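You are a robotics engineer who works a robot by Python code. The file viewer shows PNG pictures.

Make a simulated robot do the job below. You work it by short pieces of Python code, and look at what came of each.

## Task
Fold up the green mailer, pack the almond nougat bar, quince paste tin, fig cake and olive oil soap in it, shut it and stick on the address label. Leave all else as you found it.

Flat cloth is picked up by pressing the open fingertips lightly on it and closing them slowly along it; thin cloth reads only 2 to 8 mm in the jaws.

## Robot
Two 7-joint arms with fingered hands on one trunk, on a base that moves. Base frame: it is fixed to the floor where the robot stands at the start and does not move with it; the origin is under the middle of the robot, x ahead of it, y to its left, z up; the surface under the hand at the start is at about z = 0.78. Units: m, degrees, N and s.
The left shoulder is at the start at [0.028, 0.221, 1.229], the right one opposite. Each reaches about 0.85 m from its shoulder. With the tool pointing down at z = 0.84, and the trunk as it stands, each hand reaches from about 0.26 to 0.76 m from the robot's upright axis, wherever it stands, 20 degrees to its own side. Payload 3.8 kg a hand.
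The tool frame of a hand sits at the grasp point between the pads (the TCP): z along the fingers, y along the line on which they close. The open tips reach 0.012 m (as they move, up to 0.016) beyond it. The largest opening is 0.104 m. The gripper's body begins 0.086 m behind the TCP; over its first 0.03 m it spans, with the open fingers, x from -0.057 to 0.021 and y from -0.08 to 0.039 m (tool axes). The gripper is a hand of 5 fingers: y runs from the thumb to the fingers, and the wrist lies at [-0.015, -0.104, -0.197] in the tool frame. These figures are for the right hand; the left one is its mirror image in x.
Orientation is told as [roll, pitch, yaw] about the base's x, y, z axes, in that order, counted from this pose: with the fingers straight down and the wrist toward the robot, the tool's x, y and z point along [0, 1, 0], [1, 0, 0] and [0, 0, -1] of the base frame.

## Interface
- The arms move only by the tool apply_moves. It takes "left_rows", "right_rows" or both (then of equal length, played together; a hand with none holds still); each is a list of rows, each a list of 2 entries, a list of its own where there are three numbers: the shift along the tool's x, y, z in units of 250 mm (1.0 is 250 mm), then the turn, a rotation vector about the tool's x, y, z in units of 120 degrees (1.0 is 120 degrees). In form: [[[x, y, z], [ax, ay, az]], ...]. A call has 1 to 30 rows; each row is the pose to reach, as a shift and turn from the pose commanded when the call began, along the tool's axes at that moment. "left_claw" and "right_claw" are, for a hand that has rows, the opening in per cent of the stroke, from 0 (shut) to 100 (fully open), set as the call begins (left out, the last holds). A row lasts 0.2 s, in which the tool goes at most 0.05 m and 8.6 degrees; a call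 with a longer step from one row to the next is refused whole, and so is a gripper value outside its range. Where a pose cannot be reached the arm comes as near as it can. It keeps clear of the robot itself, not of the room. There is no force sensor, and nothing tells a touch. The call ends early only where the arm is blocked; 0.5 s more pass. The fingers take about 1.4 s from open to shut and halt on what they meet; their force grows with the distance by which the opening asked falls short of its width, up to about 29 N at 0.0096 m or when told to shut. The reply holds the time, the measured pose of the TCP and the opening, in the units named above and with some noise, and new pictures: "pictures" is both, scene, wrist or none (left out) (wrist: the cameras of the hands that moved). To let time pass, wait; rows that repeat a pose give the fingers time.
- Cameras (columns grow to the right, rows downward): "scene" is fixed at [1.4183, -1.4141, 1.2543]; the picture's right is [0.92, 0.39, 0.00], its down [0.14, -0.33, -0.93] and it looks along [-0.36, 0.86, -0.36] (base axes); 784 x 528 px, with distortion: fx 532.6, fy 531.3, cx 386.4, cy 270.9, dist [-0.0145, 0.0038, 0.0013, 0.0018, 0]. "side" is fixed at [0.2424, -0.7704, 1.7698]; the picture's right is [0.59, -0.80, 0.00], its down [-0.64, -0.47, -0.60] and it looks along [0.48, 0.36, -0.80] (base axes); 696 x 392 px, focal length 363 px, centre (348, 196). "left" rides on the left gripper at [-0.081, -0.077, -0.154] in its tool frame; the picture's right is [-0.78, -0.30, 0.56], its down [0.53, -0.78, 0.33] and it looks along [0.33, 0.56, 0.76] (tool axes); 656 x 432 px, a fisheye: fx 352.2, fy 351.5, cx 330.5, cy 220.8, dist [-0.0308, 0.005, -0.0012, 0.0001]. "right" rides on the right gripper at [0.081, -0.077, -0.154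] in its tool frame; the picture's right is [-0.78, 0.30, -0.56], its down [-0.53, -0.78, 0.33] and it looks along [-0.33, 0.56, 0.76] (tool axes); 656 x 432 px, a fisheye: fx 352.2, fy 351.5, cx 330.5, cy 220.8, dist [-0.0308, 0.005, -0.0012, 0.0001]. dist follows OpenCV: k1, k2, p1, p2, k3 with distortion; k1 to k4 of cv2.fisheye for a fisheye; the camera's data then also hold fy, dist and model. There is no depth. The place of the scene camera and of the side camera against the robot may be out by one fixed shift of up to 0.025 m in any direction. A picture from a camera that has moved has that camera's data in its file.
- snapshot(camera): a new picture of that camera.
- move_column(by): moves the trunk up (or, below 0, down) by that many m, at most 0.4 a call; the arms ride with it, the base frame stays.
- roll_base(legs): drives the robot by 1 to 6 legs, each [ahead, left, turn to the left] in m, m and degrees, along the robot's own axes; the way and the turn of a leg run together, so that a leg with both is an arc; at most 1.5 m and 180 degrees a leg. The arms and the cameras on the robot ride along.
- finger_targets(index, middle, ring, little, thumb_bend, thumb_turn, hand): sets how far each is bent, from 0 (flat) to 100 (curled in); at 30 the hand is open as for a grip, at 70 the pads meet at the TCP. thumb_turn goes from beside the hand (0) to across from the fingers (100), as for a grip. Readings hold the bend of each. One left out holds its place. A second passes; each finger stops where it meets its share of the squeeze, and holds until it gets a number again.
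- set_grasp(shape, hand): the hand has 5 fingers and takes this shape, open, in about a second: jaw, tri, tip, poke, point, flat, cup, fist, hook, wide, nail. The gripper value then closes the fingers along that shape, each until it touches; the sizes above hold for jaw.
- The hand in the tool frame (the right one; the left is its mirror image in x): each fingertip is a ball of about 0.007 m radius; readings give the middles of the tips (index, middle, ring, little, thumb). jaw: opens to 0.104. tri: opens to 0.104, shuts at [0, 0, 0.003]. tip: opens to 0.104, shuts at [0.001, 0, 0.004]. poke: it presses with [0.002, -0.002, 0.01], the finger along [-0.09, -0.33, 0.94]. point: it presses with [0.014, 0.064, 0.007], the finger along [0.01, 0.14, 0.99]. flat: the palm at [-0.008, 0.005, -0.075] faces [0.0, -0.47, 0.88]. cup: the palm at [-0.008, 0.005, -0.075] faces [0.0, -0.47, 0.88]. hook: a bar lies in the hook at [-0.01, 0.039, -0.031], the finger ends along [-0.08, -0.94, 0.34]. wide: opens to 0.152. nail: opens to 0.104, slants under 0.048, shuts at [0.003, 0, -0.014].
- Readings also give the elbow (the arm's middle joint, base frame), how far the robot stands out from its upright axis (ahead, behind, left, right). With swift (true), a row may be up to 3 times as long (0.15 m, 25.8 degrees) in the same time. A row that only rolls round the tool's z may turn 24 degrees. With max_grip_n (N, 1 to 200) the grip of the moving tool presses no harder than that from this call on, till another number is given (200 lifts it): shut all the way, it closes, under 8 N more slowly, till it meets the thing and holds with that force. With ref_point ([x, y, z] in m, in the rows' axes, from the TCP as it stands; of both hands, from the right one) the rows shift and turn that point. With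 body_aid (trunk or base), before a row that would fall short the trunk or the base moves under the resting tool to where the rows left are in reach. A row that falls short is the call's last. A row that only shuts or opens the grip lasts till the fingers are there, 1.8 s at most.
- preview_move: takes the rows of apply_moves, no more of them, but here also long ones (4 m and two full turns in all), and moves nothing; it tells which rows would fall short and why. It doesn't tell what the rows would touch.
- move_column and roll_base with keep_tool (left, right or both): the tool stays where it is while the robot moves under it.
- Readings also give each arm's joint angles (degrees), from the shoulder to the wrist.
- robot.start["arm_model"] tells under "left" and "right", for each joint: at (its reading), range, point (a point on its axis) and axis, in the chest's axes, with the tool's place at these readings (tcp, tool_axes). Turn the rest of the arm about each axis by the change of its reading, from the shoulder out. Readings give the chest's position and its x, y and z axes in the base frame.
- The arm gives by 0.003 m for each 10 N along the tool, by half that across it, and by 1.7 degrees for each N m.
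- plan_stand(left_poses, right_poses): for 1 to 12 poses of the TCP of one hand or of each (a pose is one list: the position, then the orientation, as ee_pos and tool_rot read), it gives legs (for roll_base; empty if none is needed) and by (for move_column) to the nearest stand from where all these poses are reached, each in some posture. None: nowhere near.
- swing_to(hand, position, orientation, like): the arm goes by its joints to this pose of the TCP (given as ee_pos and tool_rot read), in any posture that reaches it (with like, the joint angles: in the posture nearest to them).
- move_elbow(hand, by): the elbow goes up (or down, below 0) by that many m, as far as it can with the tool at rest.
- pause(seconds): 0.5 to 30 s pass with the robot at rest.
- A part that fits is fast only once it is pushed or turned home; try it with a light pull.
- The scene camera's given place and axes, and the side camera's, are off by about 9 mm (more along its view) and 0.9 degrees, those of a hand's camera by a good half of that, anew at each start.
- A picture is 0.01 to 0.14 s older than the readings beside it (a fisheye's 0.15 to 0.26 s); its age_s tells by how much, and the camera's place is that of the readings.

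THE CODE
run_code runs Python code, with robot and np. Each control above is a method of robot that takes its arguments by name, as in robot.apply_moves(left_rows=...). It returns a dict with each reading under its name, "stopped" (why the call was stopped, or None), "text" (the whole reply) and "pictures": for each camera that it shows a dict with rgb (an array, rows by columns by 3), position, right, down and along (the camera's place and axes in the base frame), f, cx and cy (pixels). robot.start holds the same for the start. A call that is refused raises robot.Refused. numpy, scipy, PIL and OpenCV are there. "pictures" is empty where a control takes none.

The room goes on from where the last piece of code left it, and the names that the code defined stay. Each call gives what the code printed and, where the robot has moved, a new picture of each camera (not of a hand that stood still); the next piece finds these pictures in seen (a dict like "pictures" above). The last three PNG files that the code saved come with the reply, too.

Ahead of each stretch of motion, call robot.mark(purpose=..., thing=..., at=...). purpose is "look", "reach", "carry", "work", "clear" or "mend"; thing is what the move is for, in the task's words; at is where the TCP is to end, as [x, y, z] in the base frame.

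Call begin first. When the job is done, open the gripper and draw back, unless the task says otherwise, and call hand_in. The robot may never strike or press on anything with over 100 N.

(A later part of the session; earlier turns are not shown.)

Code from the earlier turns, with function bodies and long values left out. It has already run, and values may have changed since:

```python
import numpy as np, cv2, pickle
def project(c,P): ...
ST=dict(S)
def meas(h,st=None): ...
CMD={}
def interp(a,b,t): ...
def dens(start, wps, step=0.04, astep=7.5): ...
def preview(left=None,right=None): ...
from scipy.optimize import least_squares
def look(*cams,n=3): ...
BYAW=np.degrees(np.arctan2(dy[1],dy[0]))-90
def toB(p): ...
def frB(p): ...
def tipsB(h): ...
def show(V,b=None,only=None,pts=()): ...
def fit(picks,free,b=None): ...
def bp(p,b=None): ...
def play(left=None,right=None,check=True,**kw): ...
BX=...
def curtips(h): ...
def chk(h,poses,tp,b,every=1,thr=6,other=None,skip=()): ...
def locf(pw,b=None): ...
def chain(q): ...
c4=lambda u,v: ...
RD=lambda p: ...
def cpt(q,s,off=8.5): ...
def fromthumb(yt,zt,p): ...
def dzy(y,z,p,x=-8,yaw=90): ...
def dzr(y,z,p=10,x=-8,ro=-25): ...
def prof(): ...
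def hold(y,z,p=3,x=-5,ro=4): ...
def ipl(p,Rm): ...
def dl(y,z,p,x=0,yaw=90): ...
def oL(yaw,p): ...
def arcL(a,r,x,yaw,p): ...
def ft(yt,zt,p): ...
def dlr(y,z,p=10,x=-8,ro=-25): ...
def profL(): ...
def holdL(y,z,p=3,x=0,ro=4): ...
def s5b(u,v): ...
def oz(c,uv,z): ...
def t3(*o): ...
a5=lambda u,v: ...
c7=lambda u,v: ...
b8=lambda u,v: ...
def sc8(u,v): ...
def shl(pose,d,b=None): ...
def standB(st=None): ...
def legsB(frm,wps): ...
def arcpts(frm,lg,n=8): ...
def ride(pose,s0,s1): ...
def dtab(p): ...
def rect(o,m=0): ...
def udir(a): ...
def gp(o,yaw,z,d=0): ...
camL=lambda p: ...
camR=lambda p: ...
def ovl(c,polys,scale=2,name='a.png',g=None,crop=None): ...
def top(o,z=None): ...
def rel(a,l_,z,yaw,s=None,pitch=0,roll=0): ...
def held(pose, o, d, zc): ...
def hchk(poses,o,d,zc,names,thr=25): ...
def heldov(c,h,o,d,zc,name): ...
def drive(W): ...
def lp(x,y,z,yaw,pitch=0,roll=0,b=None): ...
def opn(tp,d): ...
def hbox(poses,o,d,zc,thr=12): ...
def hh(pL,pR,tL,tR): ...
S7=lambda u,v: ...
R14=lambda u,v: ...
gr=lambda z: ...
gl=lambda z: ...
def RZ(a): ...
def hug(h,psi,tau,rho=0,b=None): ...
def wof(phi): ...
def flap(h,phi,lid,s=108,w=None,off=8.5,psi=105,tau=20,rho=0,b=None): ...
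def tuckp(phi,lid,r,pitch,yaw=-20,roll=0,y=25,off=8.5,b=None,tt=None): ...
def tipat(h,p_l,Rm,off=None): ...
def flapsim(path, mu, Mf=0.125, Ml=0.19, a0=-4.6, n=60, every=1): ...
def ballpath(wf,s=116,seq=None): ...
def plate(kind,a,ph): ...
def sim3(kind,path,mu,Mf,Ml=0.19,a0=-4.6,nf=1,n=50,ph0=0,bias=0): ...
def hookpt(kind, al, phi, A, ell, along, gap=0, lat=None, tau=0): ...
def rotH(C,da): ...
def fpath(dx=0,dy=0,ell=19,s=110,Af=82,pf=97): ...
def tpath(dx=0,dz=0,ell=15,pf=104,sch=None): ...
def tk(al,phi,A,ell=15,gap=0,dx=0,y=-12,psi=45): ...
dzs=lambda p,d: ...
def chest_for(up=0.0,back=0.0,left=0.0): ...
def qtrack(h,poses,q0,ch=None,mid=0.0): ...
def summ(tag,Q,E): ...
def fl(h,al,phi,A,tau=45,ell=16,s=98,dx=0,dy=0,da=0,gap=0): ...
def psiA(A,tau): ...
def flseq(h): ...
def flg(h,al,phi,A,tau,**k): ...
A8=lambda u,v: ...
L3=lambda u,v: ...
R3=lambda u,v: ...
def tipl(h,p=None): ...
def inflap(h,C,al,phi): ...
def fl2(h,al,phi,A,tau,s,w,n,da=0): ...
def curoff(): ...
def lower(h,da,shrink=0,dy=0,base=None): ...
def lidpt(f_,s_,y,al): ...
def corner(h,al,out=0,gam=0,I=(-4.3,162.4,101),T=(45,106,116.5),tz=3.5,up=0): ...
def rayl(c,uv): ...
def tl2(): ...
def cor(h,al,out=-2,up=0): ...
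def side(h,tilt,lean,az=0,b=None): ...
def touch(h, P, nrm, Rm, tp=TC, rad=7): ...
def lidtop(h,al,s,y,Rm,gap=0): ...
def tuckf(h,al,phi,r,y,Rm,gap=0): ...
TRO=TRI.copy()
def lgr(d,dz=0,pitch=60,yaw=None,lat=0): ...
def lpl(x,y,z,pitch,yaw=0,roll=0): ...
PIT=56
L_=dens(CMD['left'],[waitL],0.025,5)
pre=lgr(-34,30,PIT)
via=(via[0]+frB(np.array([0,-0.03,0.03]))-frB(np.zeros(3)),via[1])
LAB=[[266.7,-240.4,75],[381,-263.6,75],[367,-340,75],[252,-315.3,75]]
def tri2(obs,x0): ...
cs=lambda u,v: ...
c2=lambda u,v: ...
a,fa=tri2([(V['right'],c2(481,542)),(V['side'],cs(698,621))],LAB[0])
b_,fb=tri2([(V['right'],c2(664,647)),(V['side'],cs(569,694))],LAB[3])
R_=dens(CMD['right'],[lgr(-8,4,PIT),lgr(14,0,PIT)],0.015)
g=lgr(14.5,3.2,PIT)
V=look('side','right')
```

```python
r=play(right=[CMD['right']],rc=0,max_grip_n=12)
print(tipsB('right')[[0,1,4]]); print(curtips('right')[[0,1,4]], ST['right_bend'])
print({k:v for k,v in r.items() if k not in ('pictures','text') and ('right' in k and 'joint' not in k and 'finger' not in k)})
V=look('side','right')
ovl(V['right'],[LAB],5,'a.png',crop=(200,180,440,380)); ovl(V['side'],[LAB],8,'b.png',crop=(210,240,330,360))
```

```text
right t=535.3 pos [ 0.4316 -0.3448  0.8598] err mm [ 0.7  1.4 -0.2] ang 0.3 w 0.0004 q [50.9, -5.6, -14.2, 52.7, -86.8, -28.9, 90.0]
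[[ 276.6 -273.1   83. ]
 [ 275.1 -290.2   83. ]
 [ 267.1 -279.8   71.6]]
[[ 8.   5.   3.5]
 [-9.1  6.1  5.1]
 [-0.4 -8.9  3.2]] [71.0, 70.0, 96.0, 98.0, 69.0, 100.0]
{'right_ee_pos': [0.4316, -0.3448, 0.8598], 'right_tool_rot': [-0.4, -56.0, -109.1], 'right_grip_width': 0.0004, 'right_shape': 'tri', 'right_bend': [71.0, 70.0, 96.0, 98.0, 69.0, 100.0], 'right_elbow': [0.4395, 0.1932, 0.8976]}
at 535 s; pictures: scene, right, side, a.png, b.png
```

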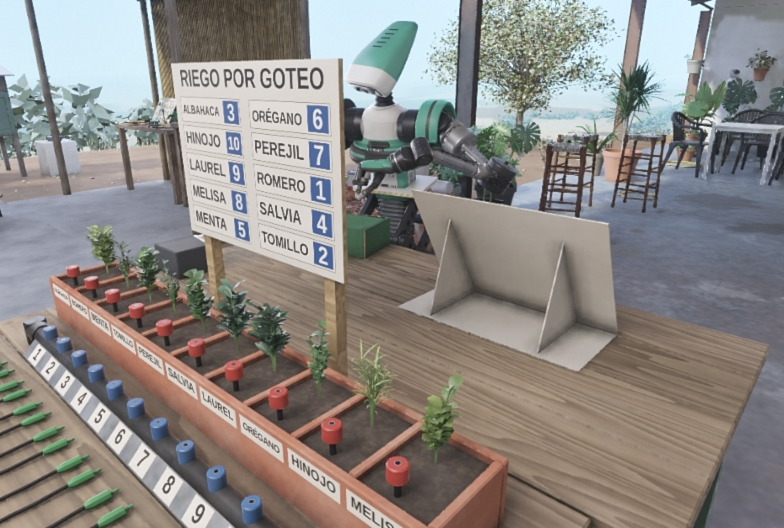

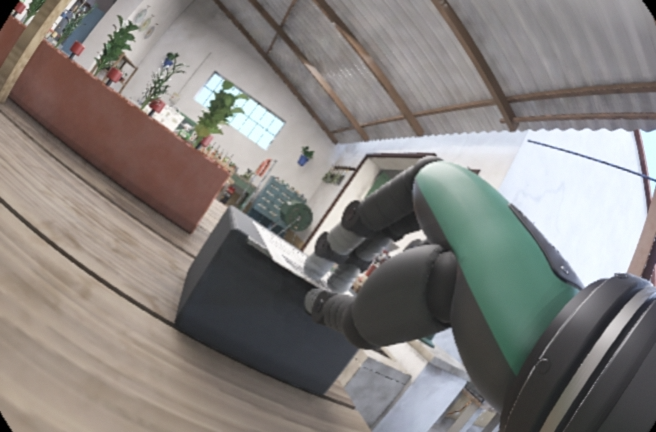

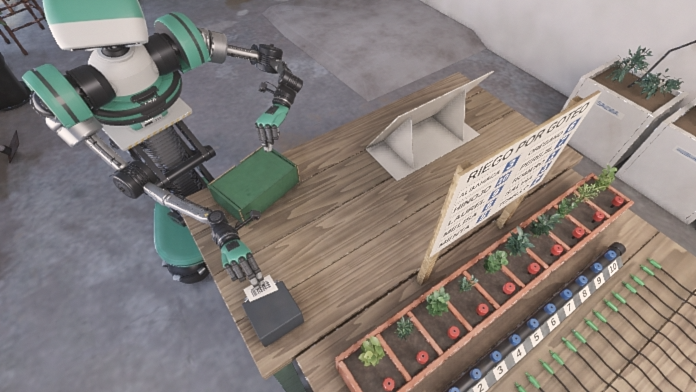

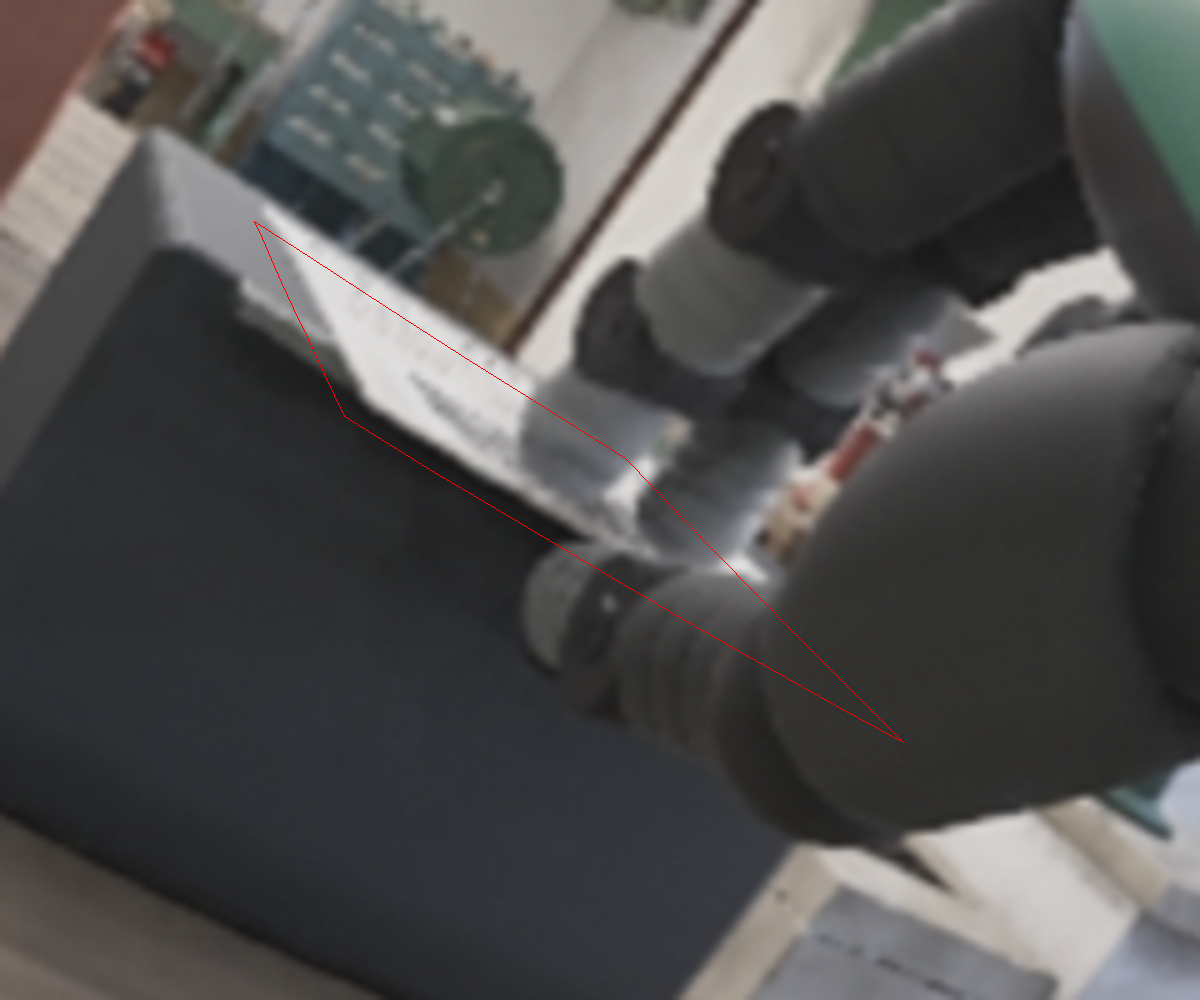

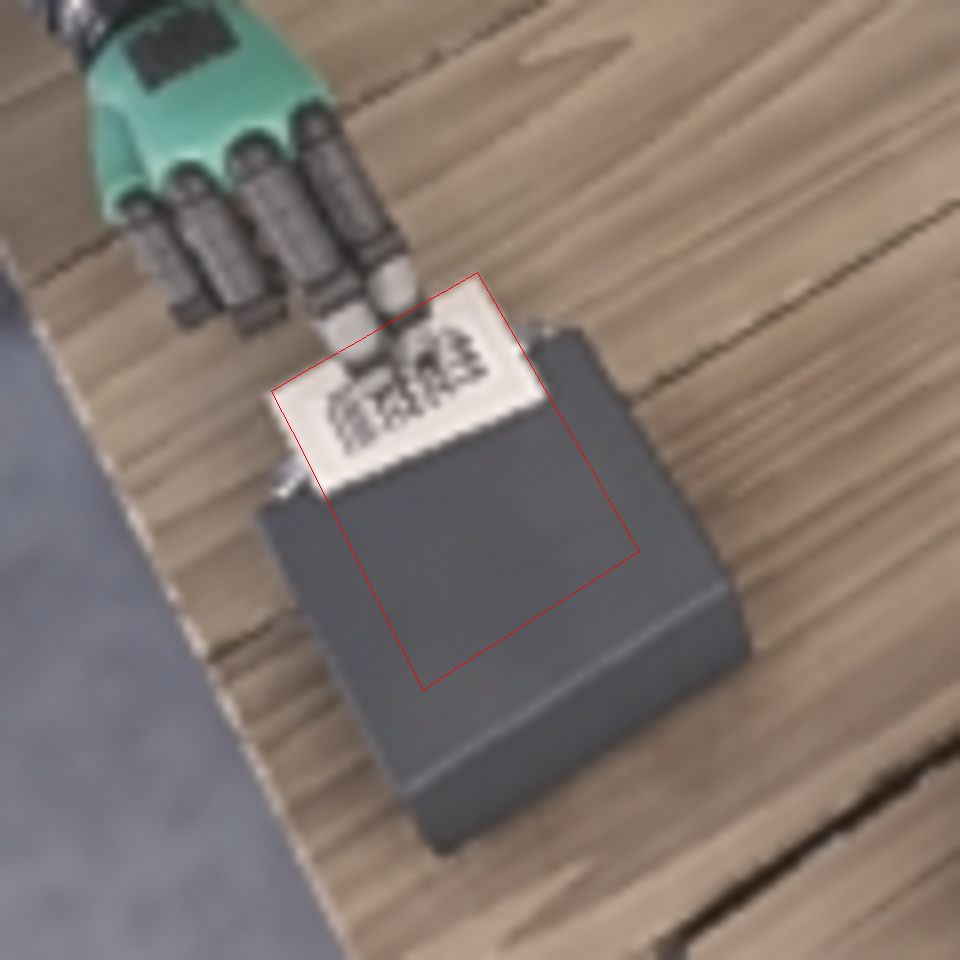

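```python
import time; time.sleep(0.5)
V=look('side','right','left','scene')
ovl(V['right'],[LAB],5,'a.png',crop=(200,180,440,380)); ovl(V['side'],[LAB],8,'b.png',crop=(210,240,330,360)); ovl(V['scene'],[LAB],8,'c.png',crop=(130,200,250,300))
```

```text
at 535 s; pictures: a.png, b.png, c.png
```

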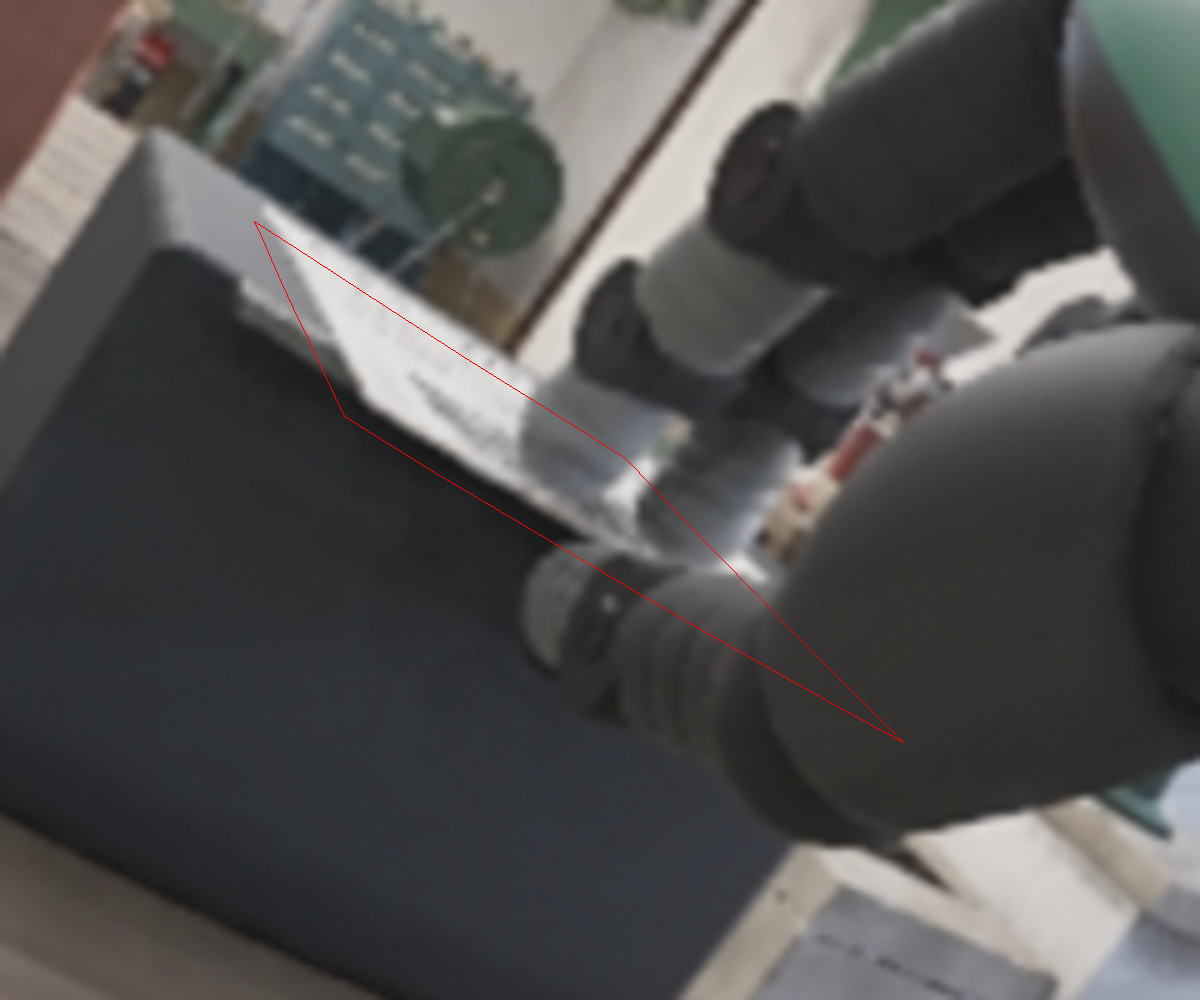

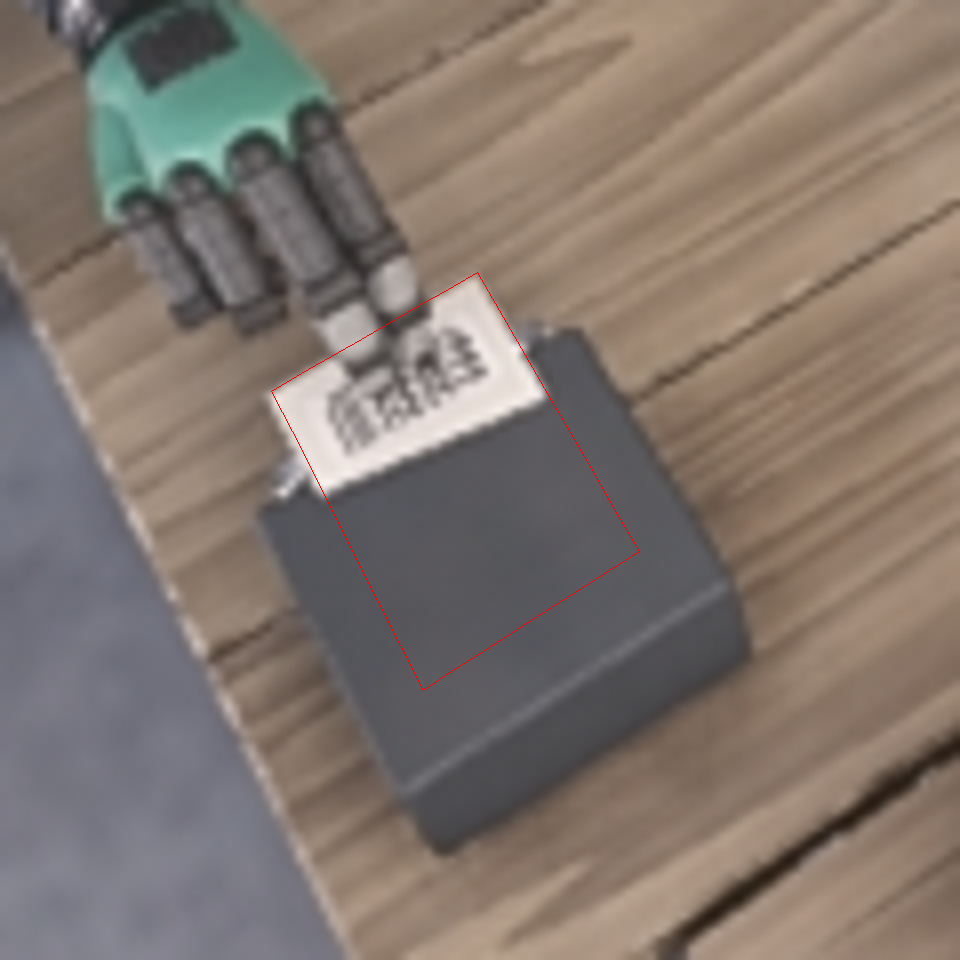

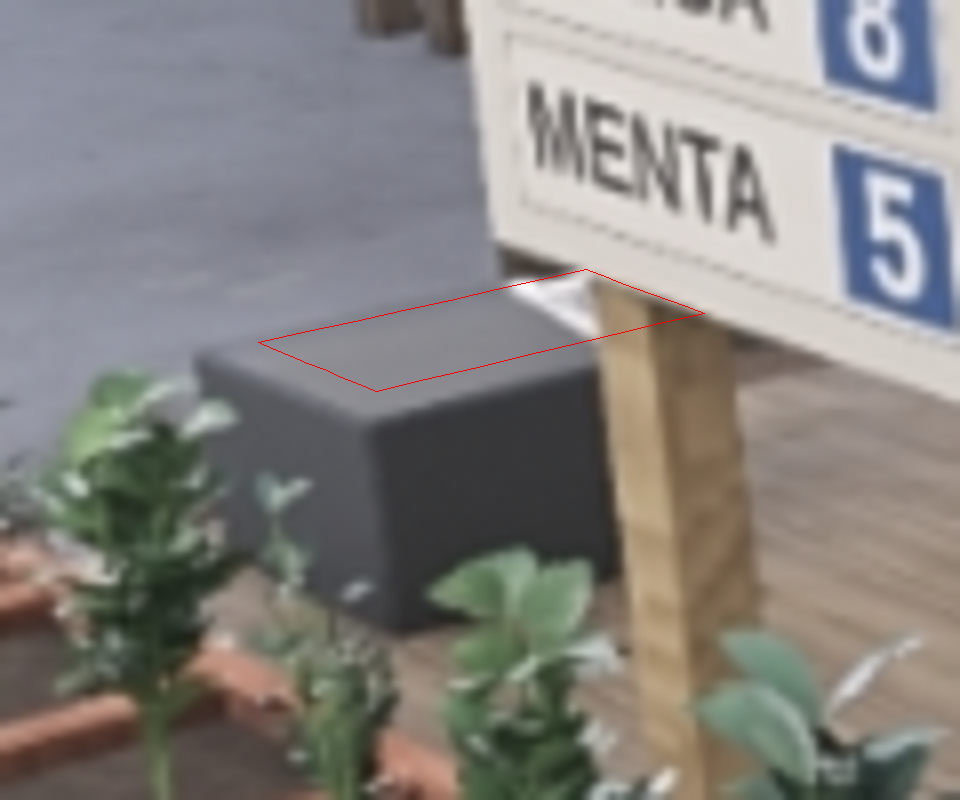

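```python
R_=[lgr(13,8,57),lgr(10,16,59),lgr(6,28,62),lgr(1,42,65)]
chk('right',R_,curtips('right'),BX,thr=18,skip=('label','disp'))
robot.mark(purpose='carry',thing='address label',at=[float(v) for v in R_[-1][0]])
r=play(right=R_)
print(tipsB('right')[[0,1,4]]); print(curtips('right')[[0,1,4]], ST['right_bend'])
V=look('side','right','left','scene')
ovl(V['right'],[],5,'a.png',crop=(180,180,420,400)); ovl(V['side'],[LAB],8,'b.png',crop=(210,240,330,360)); ovl(V['scene'],[LAB],8,'c.png',crop=(130,200,250,300))
```

```text
right t=536.6 pos [ 0.4351 -0.3335  0.8968] err mm [-0.4 -0.3 -1.6] ang 0.2 w 0.0 q [49.3, 0.1, -24.1, 58.9, -89.9, -35.2, 99.4]
[[ 264.6 -271.1  120.8]
 [ 261.3 -287.9  119.9]
 [ 256.5 -277.5  111.6]]
[[ 8.   5.   3.5]
 [-9.1  4.2  4.1]
 [ 0.1 -6.2  1.4]] [71.0, 71.0, 100.0, 100.0, 71.0, 100.0]
at 537 s; pictures: scene, right, side, a.png, b.png, c.png
```

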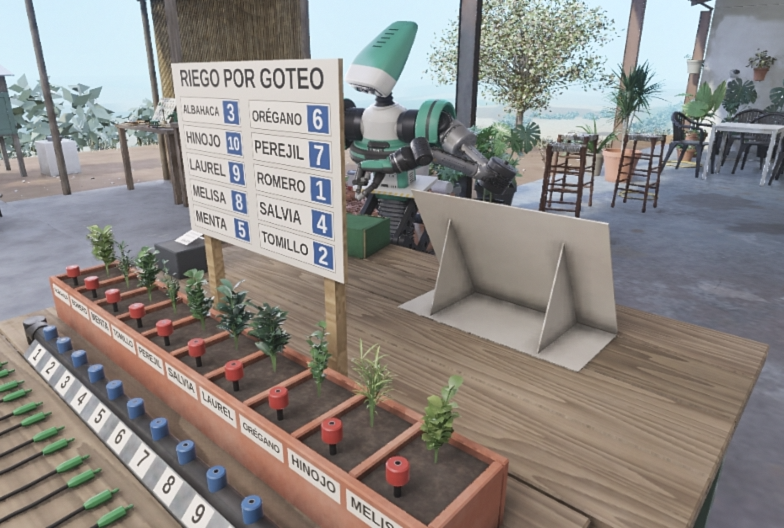

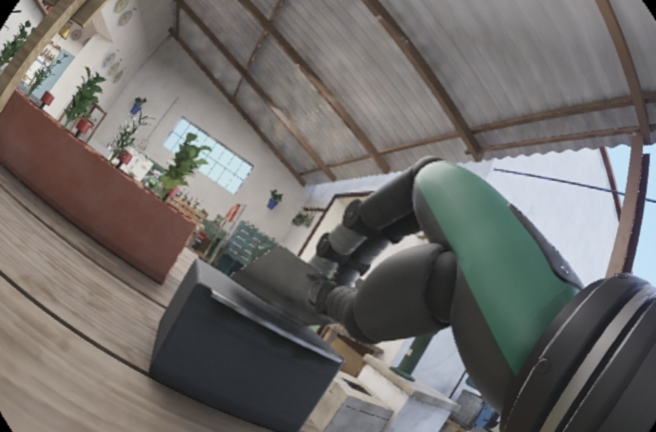

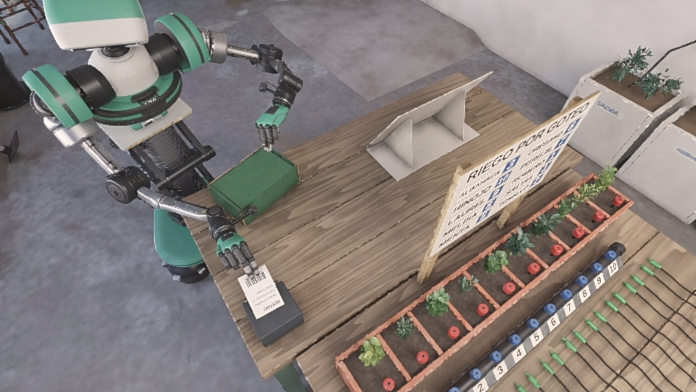

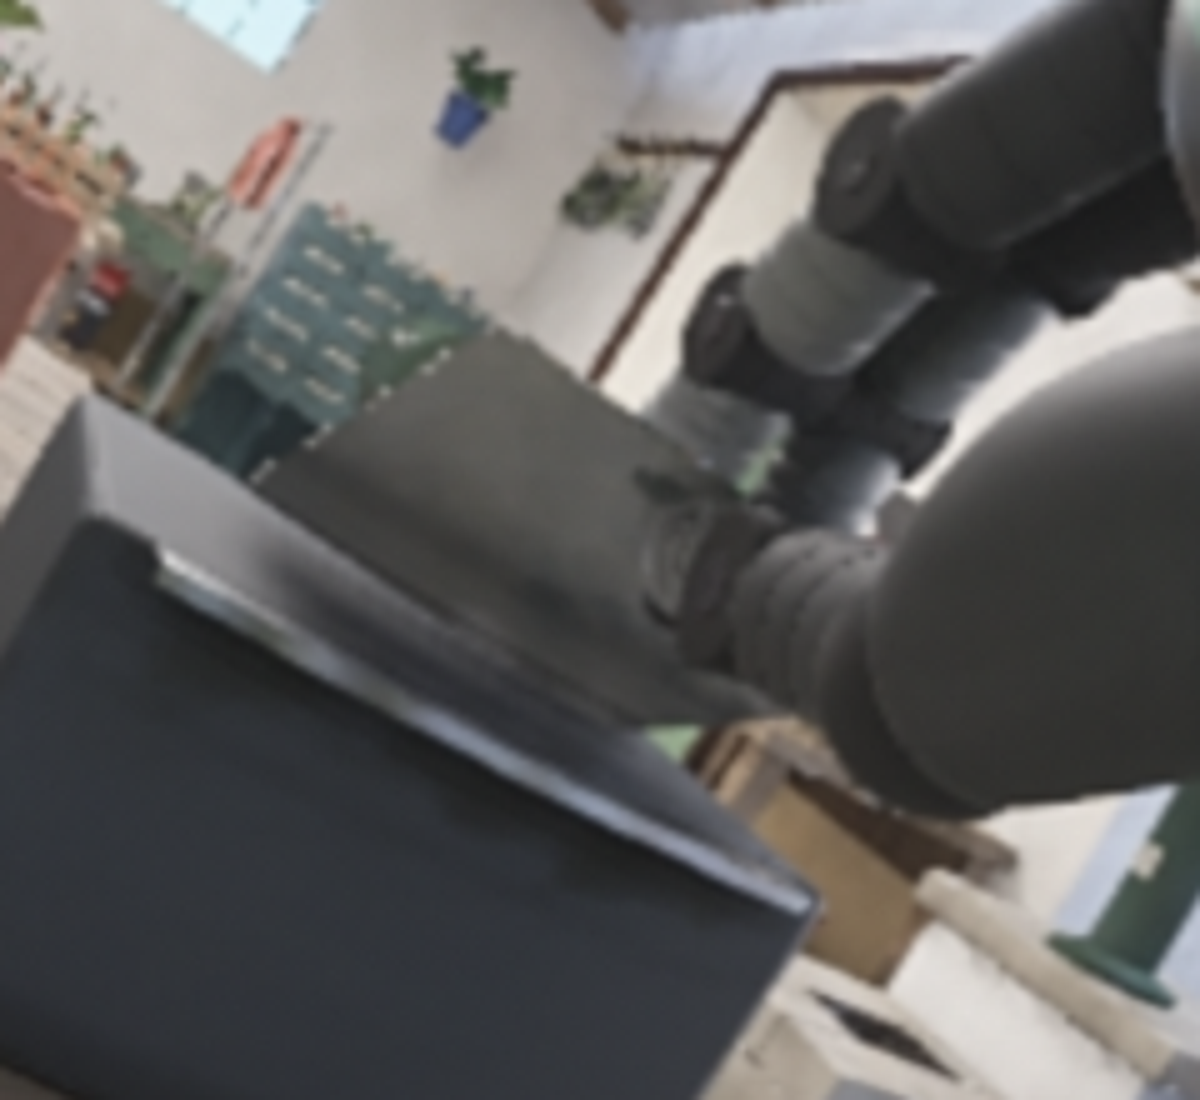

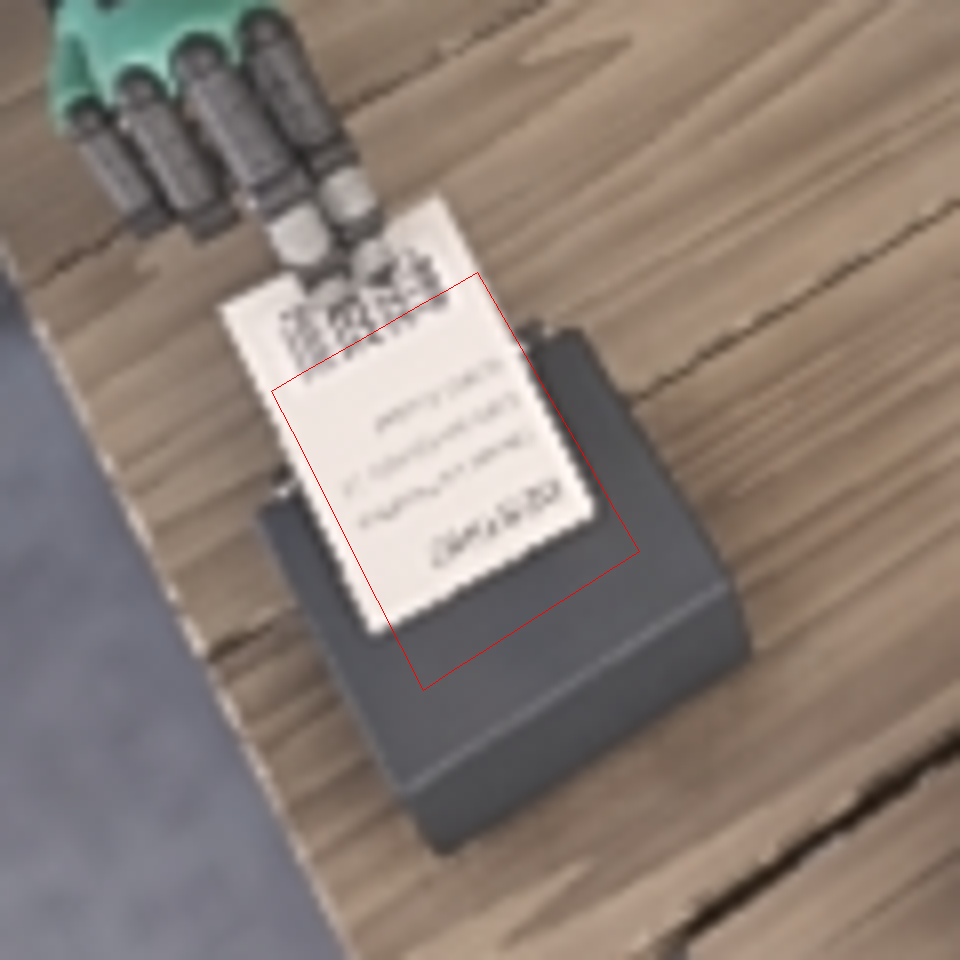

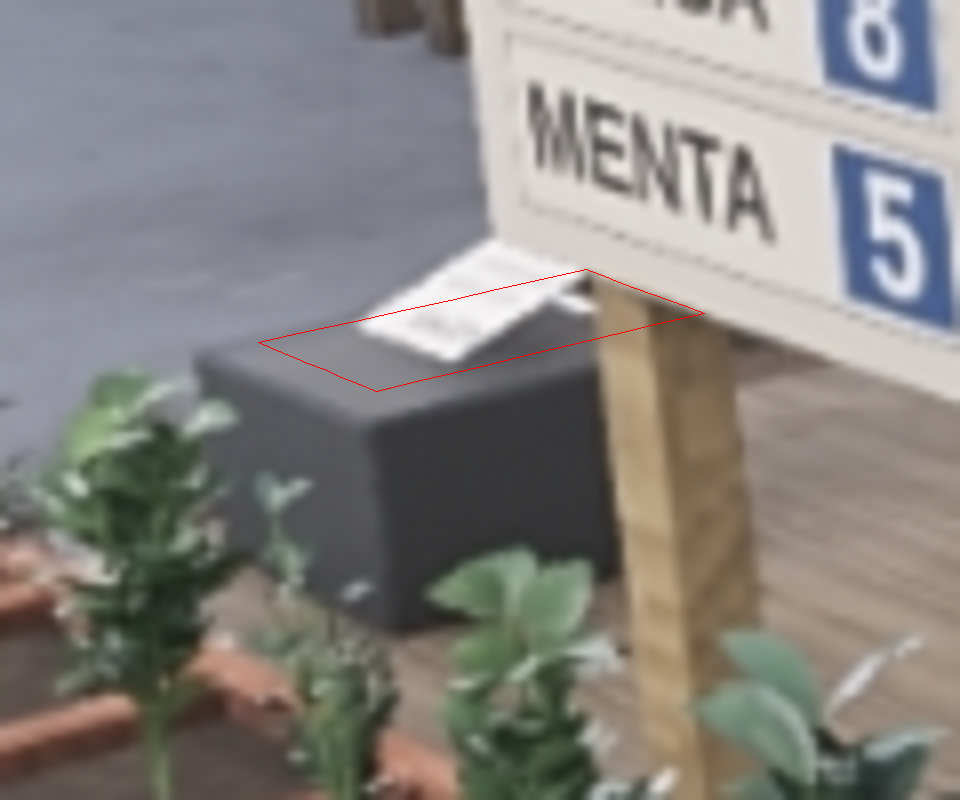

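```python
from scipy.spatial.transform import Rotation as Rot
LW,LL=76.3,116.5
LC=np.array([[-LL/2,LW/2,0],[LL/2,LW/2,0],[LL/2,-LW/2,0],[-LL/2,-LW/2,0]]) # near-left, far-left, far-right, near-right
def lcorn(x): return x[:3]+LC@Rot.from_euler('ZYX',x[3:],degrees=True).as_matrix().T
def lfit(obs,x0):
    s_=least_squares(lambda x:np.concatenate([w*(np.ravel(project(c,frB(lcorn(x)[k]/1000)))[:2]-np.array(uv)) for c,k,uv,w in obs]),np.array(x0,float),loss='soft_l1')
    print('label',s_.x.round(1),'res',s_.fun.round(1)); return s_.x
cc=lambda u,v,x0,y0,s:(x0+(u+0.5)/s-0.5,y0+(v+0.5)/s-0.5)
obs=[(V['side'],k,cc(u,v,210,240,8),1) for k,(u,v) in enumerate([(438,194),(598,512),(373,636),(218,305)])]+[(V['right'],0,cc(495,325,180,180,5),1),(V['right'],1,cc(250,485,180,180,5),1)]
X=lfit(obs,[300,-285,100,-12,22,0]); print(lcorn(X).round(1))
def intool(X,h='right'):
    p,Rm=meas(h); RB=RZ(-BYAW)@Rm; pB=toB(p)*1000
    Rl=Rot.from_euler('ZYX',X[3:],degrees=True).as_matrix()
    return RB.T@(X[:3]-pB),RB.T@Rl
LT=intool(X); print(LT[0].round(1)); print(LT[1].round(3))
```

```text
label [ 300.3 -290.7  100.   -15.3   18.9    3.8] res [ 0.2  0.1 -0.9  0.6 -0.4 -0.1  0.5 -0.2  0.2  0.1 -0.4 -0.2]
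[[ 257.9 -239.6  121.3]
 [ 364.3 -268.7   83.6]
 [ 342.6 -341.7   78.8]
 [ 236.3 -312.7  116.5]]
[-3.9  2.6 47.6]
[[-0.06   0.994 -0.089]
 [ 0.107  0.095  0.99 ]
 [ 0.992  0.049 -0.112]]
at 537 s; pictures: none, as the robot has not moved
```

```python
XF,YL=59.8,-18.
def zlid(x): return 87.0+(x-80)*(87.0-84.2)/135
def hand_for(tilt,gap,dx=0,dy=0,dyaw=0):
    # hand pose for label with far edge centre at (XF,YL), gap above the lid, nose-down by tilt
    Rl=Rot.from_euler('ZYX',[BX['yaw']+dyaw,tilt,0],degrees=True).as_matrix()
    far=np.array(bp((XF+dx,YL+dy,zlid(XF)+gap))); cen=far-Rl@np.array([LL/2,0,0])
    RB=Rl@LT[1].T; pB=cen-RB@LT[0]
    return (frB(pB/1000),RZ(BYAW)@RB)
hov=hand_for(27,14)
print(np.round(locf(hov[0]),1),np.round(RZ(-BYAW-BX['yaw'])@hov[1],2))
c0=CMD['right']
wa=interp(c0,hov,0.15); wa=(wa[0]*[1,1,0]+[0,0,frB(np.array([0,0,0.165]))[2]],wa[1])
wb=interp(c0,hov,0.8); wb=(wb[0]*[1,1,0]+[0,0,frB(np.array([0,0,0.175]))[2]],wb[1])
R_=dens(c0,[wa,wb,hov],0.03,4); print(len(R_))
Q,E=qtrack('right',R_,ST['right_joint angles']); summ('R',Q,E); print(Q[-1].round())
chk('right',R_,curtips('right'),BX,thr=20,skip=('label',))
print([round(hh(CMD['left'],p,curtips('left'),curtips('right'))) for p in R_])
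def labB(p):
    RB=RZ(-BYAW)@p[1]; return toB(p[0])*1000+RB@LT[0]+LC@(RB@LT[1]).T
print([int(labB(p)[:,2].min()) for p in R_])
print(preview(right=R_)[:60])
```

```text
[-33.6 -16.7 148.8] [[-0.09  0.54  0.83]
 [ 0.99  0.1   0.05]
 [-0.05  0.83 -0.55]]
15
R err 0.000 q4max 123 q5 -84..-59 q6 -44..-31 q7 42..89 maxstep 9
[  4.  -2. -49. 123. -68. -44.  45.]
[163, 142, 122, 102, 87, 78, 72, 72, 80, 93, 100, 85, 74, 68, 65]
[95, 109, 124, 124, 125, 125, 125, 126, 126, 126, 127, 127, 118, 109, 100]
every row is in reach
right fingertips at the last pose, as
at 537 s; pictures: scene, side
```

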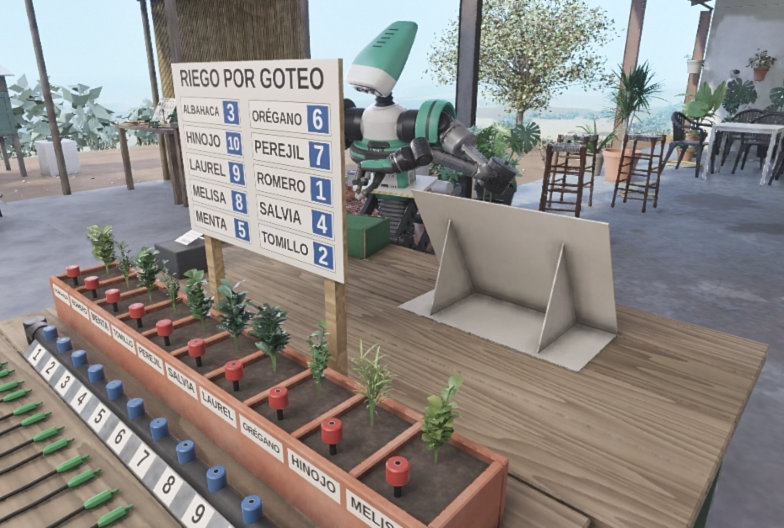

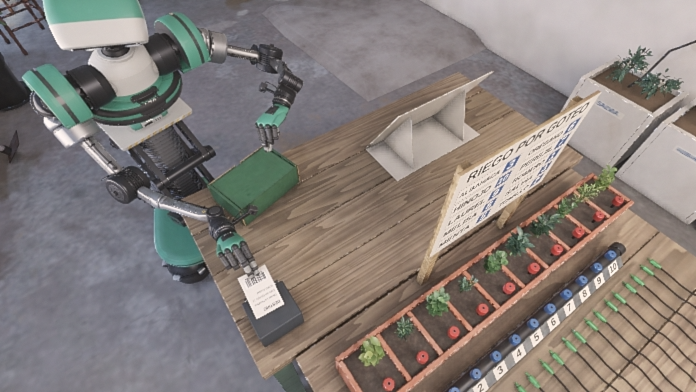

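```python
hov=hand_for(27,26)
R_=dens(c0,[wa,wb,hov],0.03,4)
robot.mark(purpose='carry',thing='address label',at=[float(v) for v in hov[0]])
r=play(right=R_)
print(curtips('right')[[0,1,4]])
V=look('side','right','left')
Lp=labB(meas('right'))
tg=[bp((x,y,zlid(x))) for x,y in ((XF-LL,YL+LW/2),(XF,YL+LW/2),(XF,YL-LW/2),(XF-LL,YL-LW/2))]
ovl(V['right'],[Lp],4,'a.png',crop=(130,180,430,432)); ovl(V['side'],[Lp],10,'b.png',crop=(200,130,310,235)); ovl(V['left'],[Lp,tg],4,'c.png',crop=(320,130,620,432))
```

```text
right t=540.1 pos [ 0.6744 -0.0309  0.9436] err mm [-0.3 -0.2  1.8] ang 0.1 w 0.0 q [23.6, 10.0, -60.1, 124.7, -59.0, -64.0, 53.9]
[[ 8.   5.   3.5]
 [-6.9  3.6  2.5]
 [ 0.1 -6.2  1.4]]
at 540 s; pictures: scene, right, side, a.png, b.png, c.png
```

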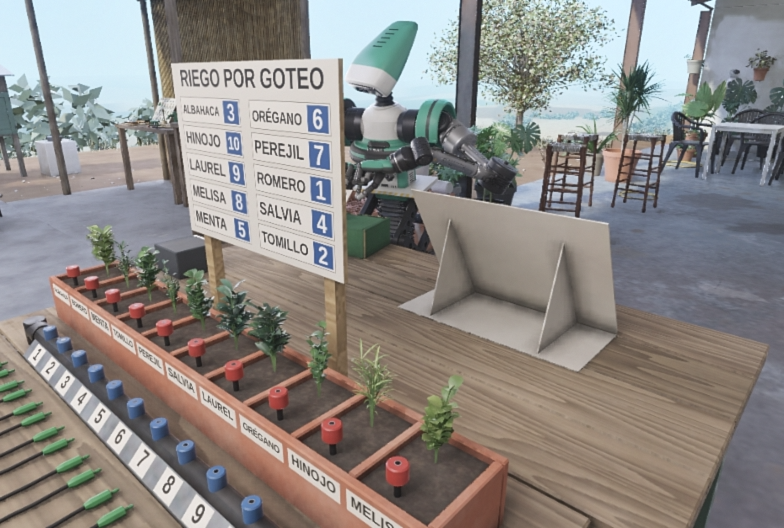

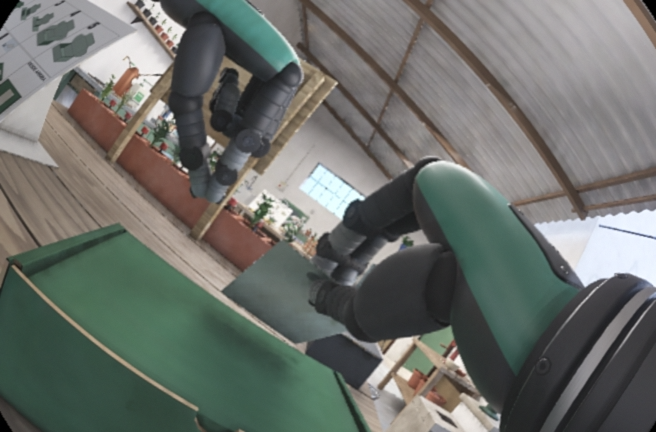

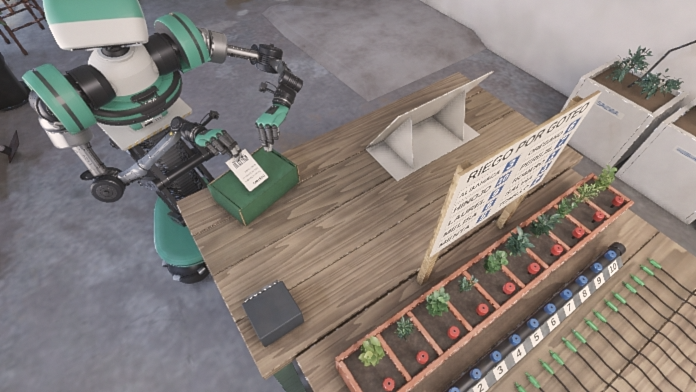

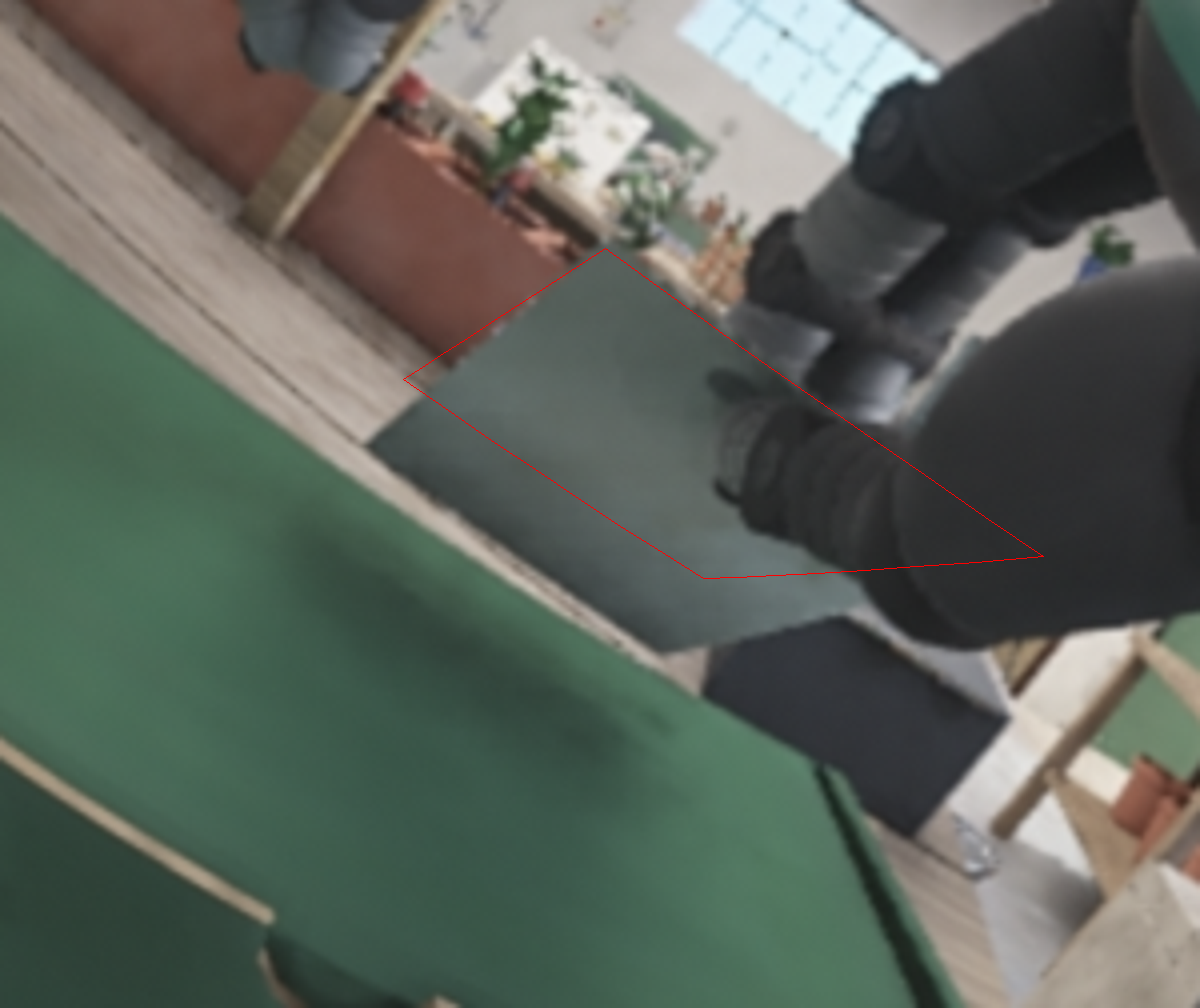

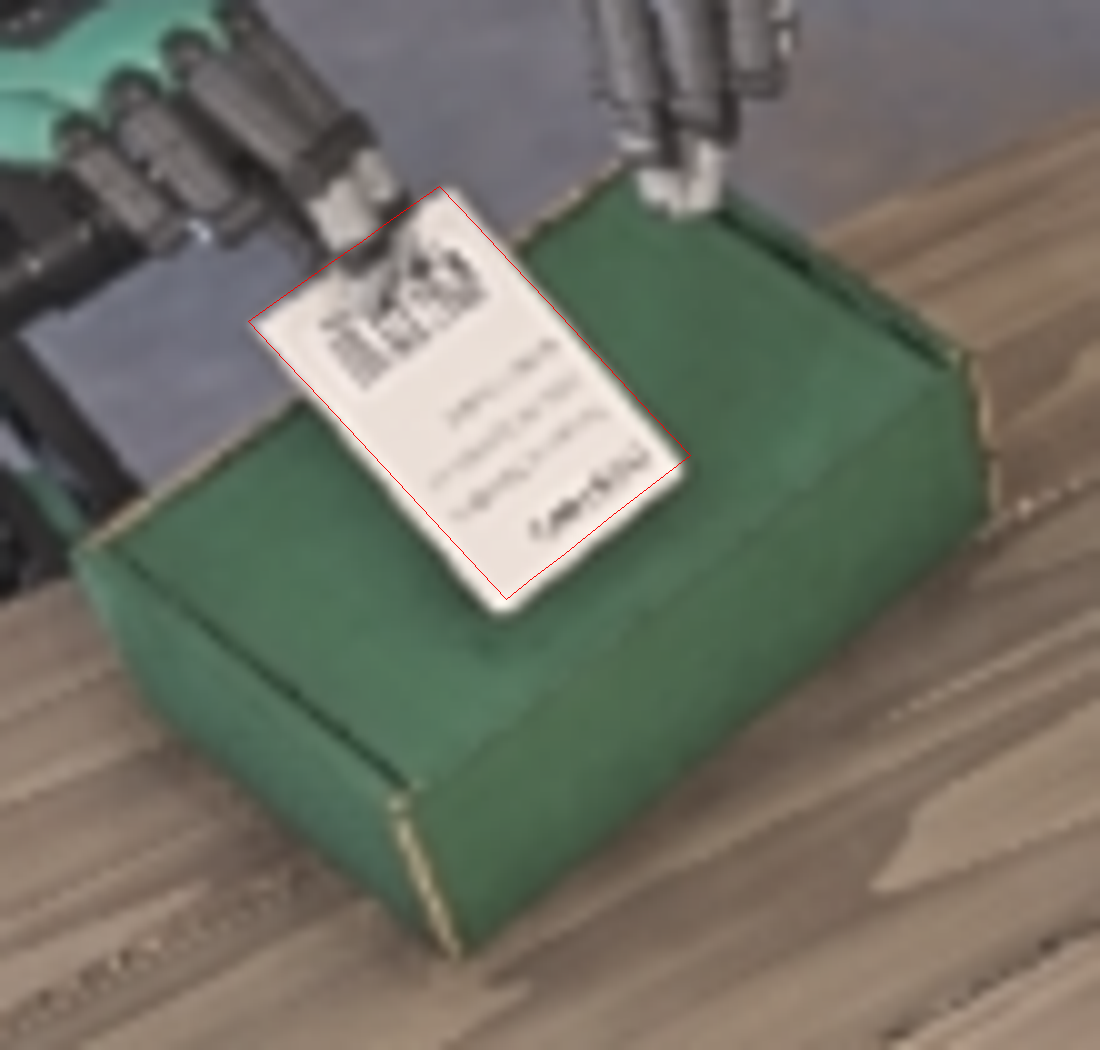

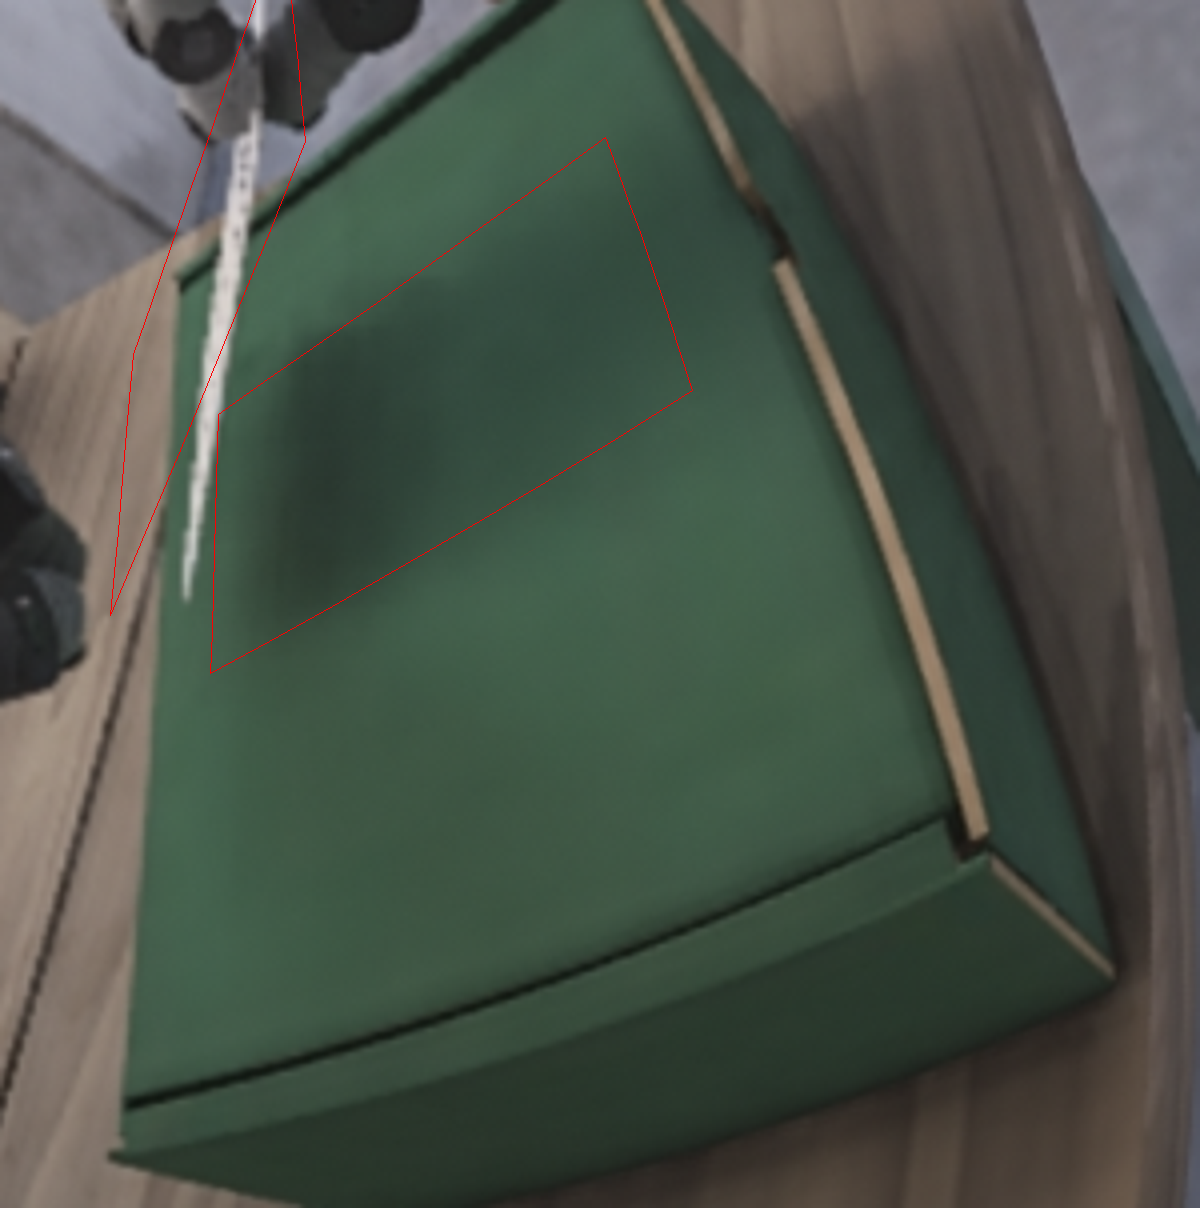

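```python
obs=[(V['side'],k,cc(u,v,200,130,10),1) for k,(u,v) in enumerate([(447,183),(690,470),(500,620),(249,322)])]+[(V['right'],0,cc(620,243,130,180,4),1),(V['right'],1,cc(366,443,130,180,4),1),(V['right'],2,cc(662,654,130,180,4),1),(V['left'],1,cc(186,603,320,130,4),1)]
X=lfit(obs,[-40,-80,135,5,35,0]); print(np.round([locf(frB(p/1000)) for p in lcorn(X)],1))
LT=intool(X); print(LT[0].round(1)); print(LT[1].round(3))
# box check from the left camera: top corners of side wall / front wall
pk=[(V['left'],cc(110,1155,320,130,4),'sL',(80,208)),(V['left'],cc(985,836,320,130,4),'F',(-164,120)),(V['left'],cc(1116,978,320,130,4),'base',(-80,124))]
bb=fit(pk,['x','y'],BX)
ovl(V['left'],[],2,'a.png'); show({'left':V['left']},BX)
```

```text
label [-37.6 -81.8 133.3   5.3  35.7   2.9] res [-0.9  0.4 -1.   0.  -0.3 -0.3 -0.3  0.5 -0.  -0.1  0.  -0.3  0.8  0.3  0.1  5.9]
[[-42.5  18.6 166.8]
 [ 52.2  19.5  98.9]
 [ 50.7 -56.7  95.8]
 [-44.  -57.6 163.7]]
[-3.9 -5.8 48.4]
[[-0.037  0.989 -0.143]
 [-0.041  0.141  0.989]
 [ 0.998  0.042  0.035]]
{'x': -45.2, 'y': -66.0} res [ 1.2 -1.  -1.8  0.   2.7  1.2]
at 540 s; pictures: a.png
```

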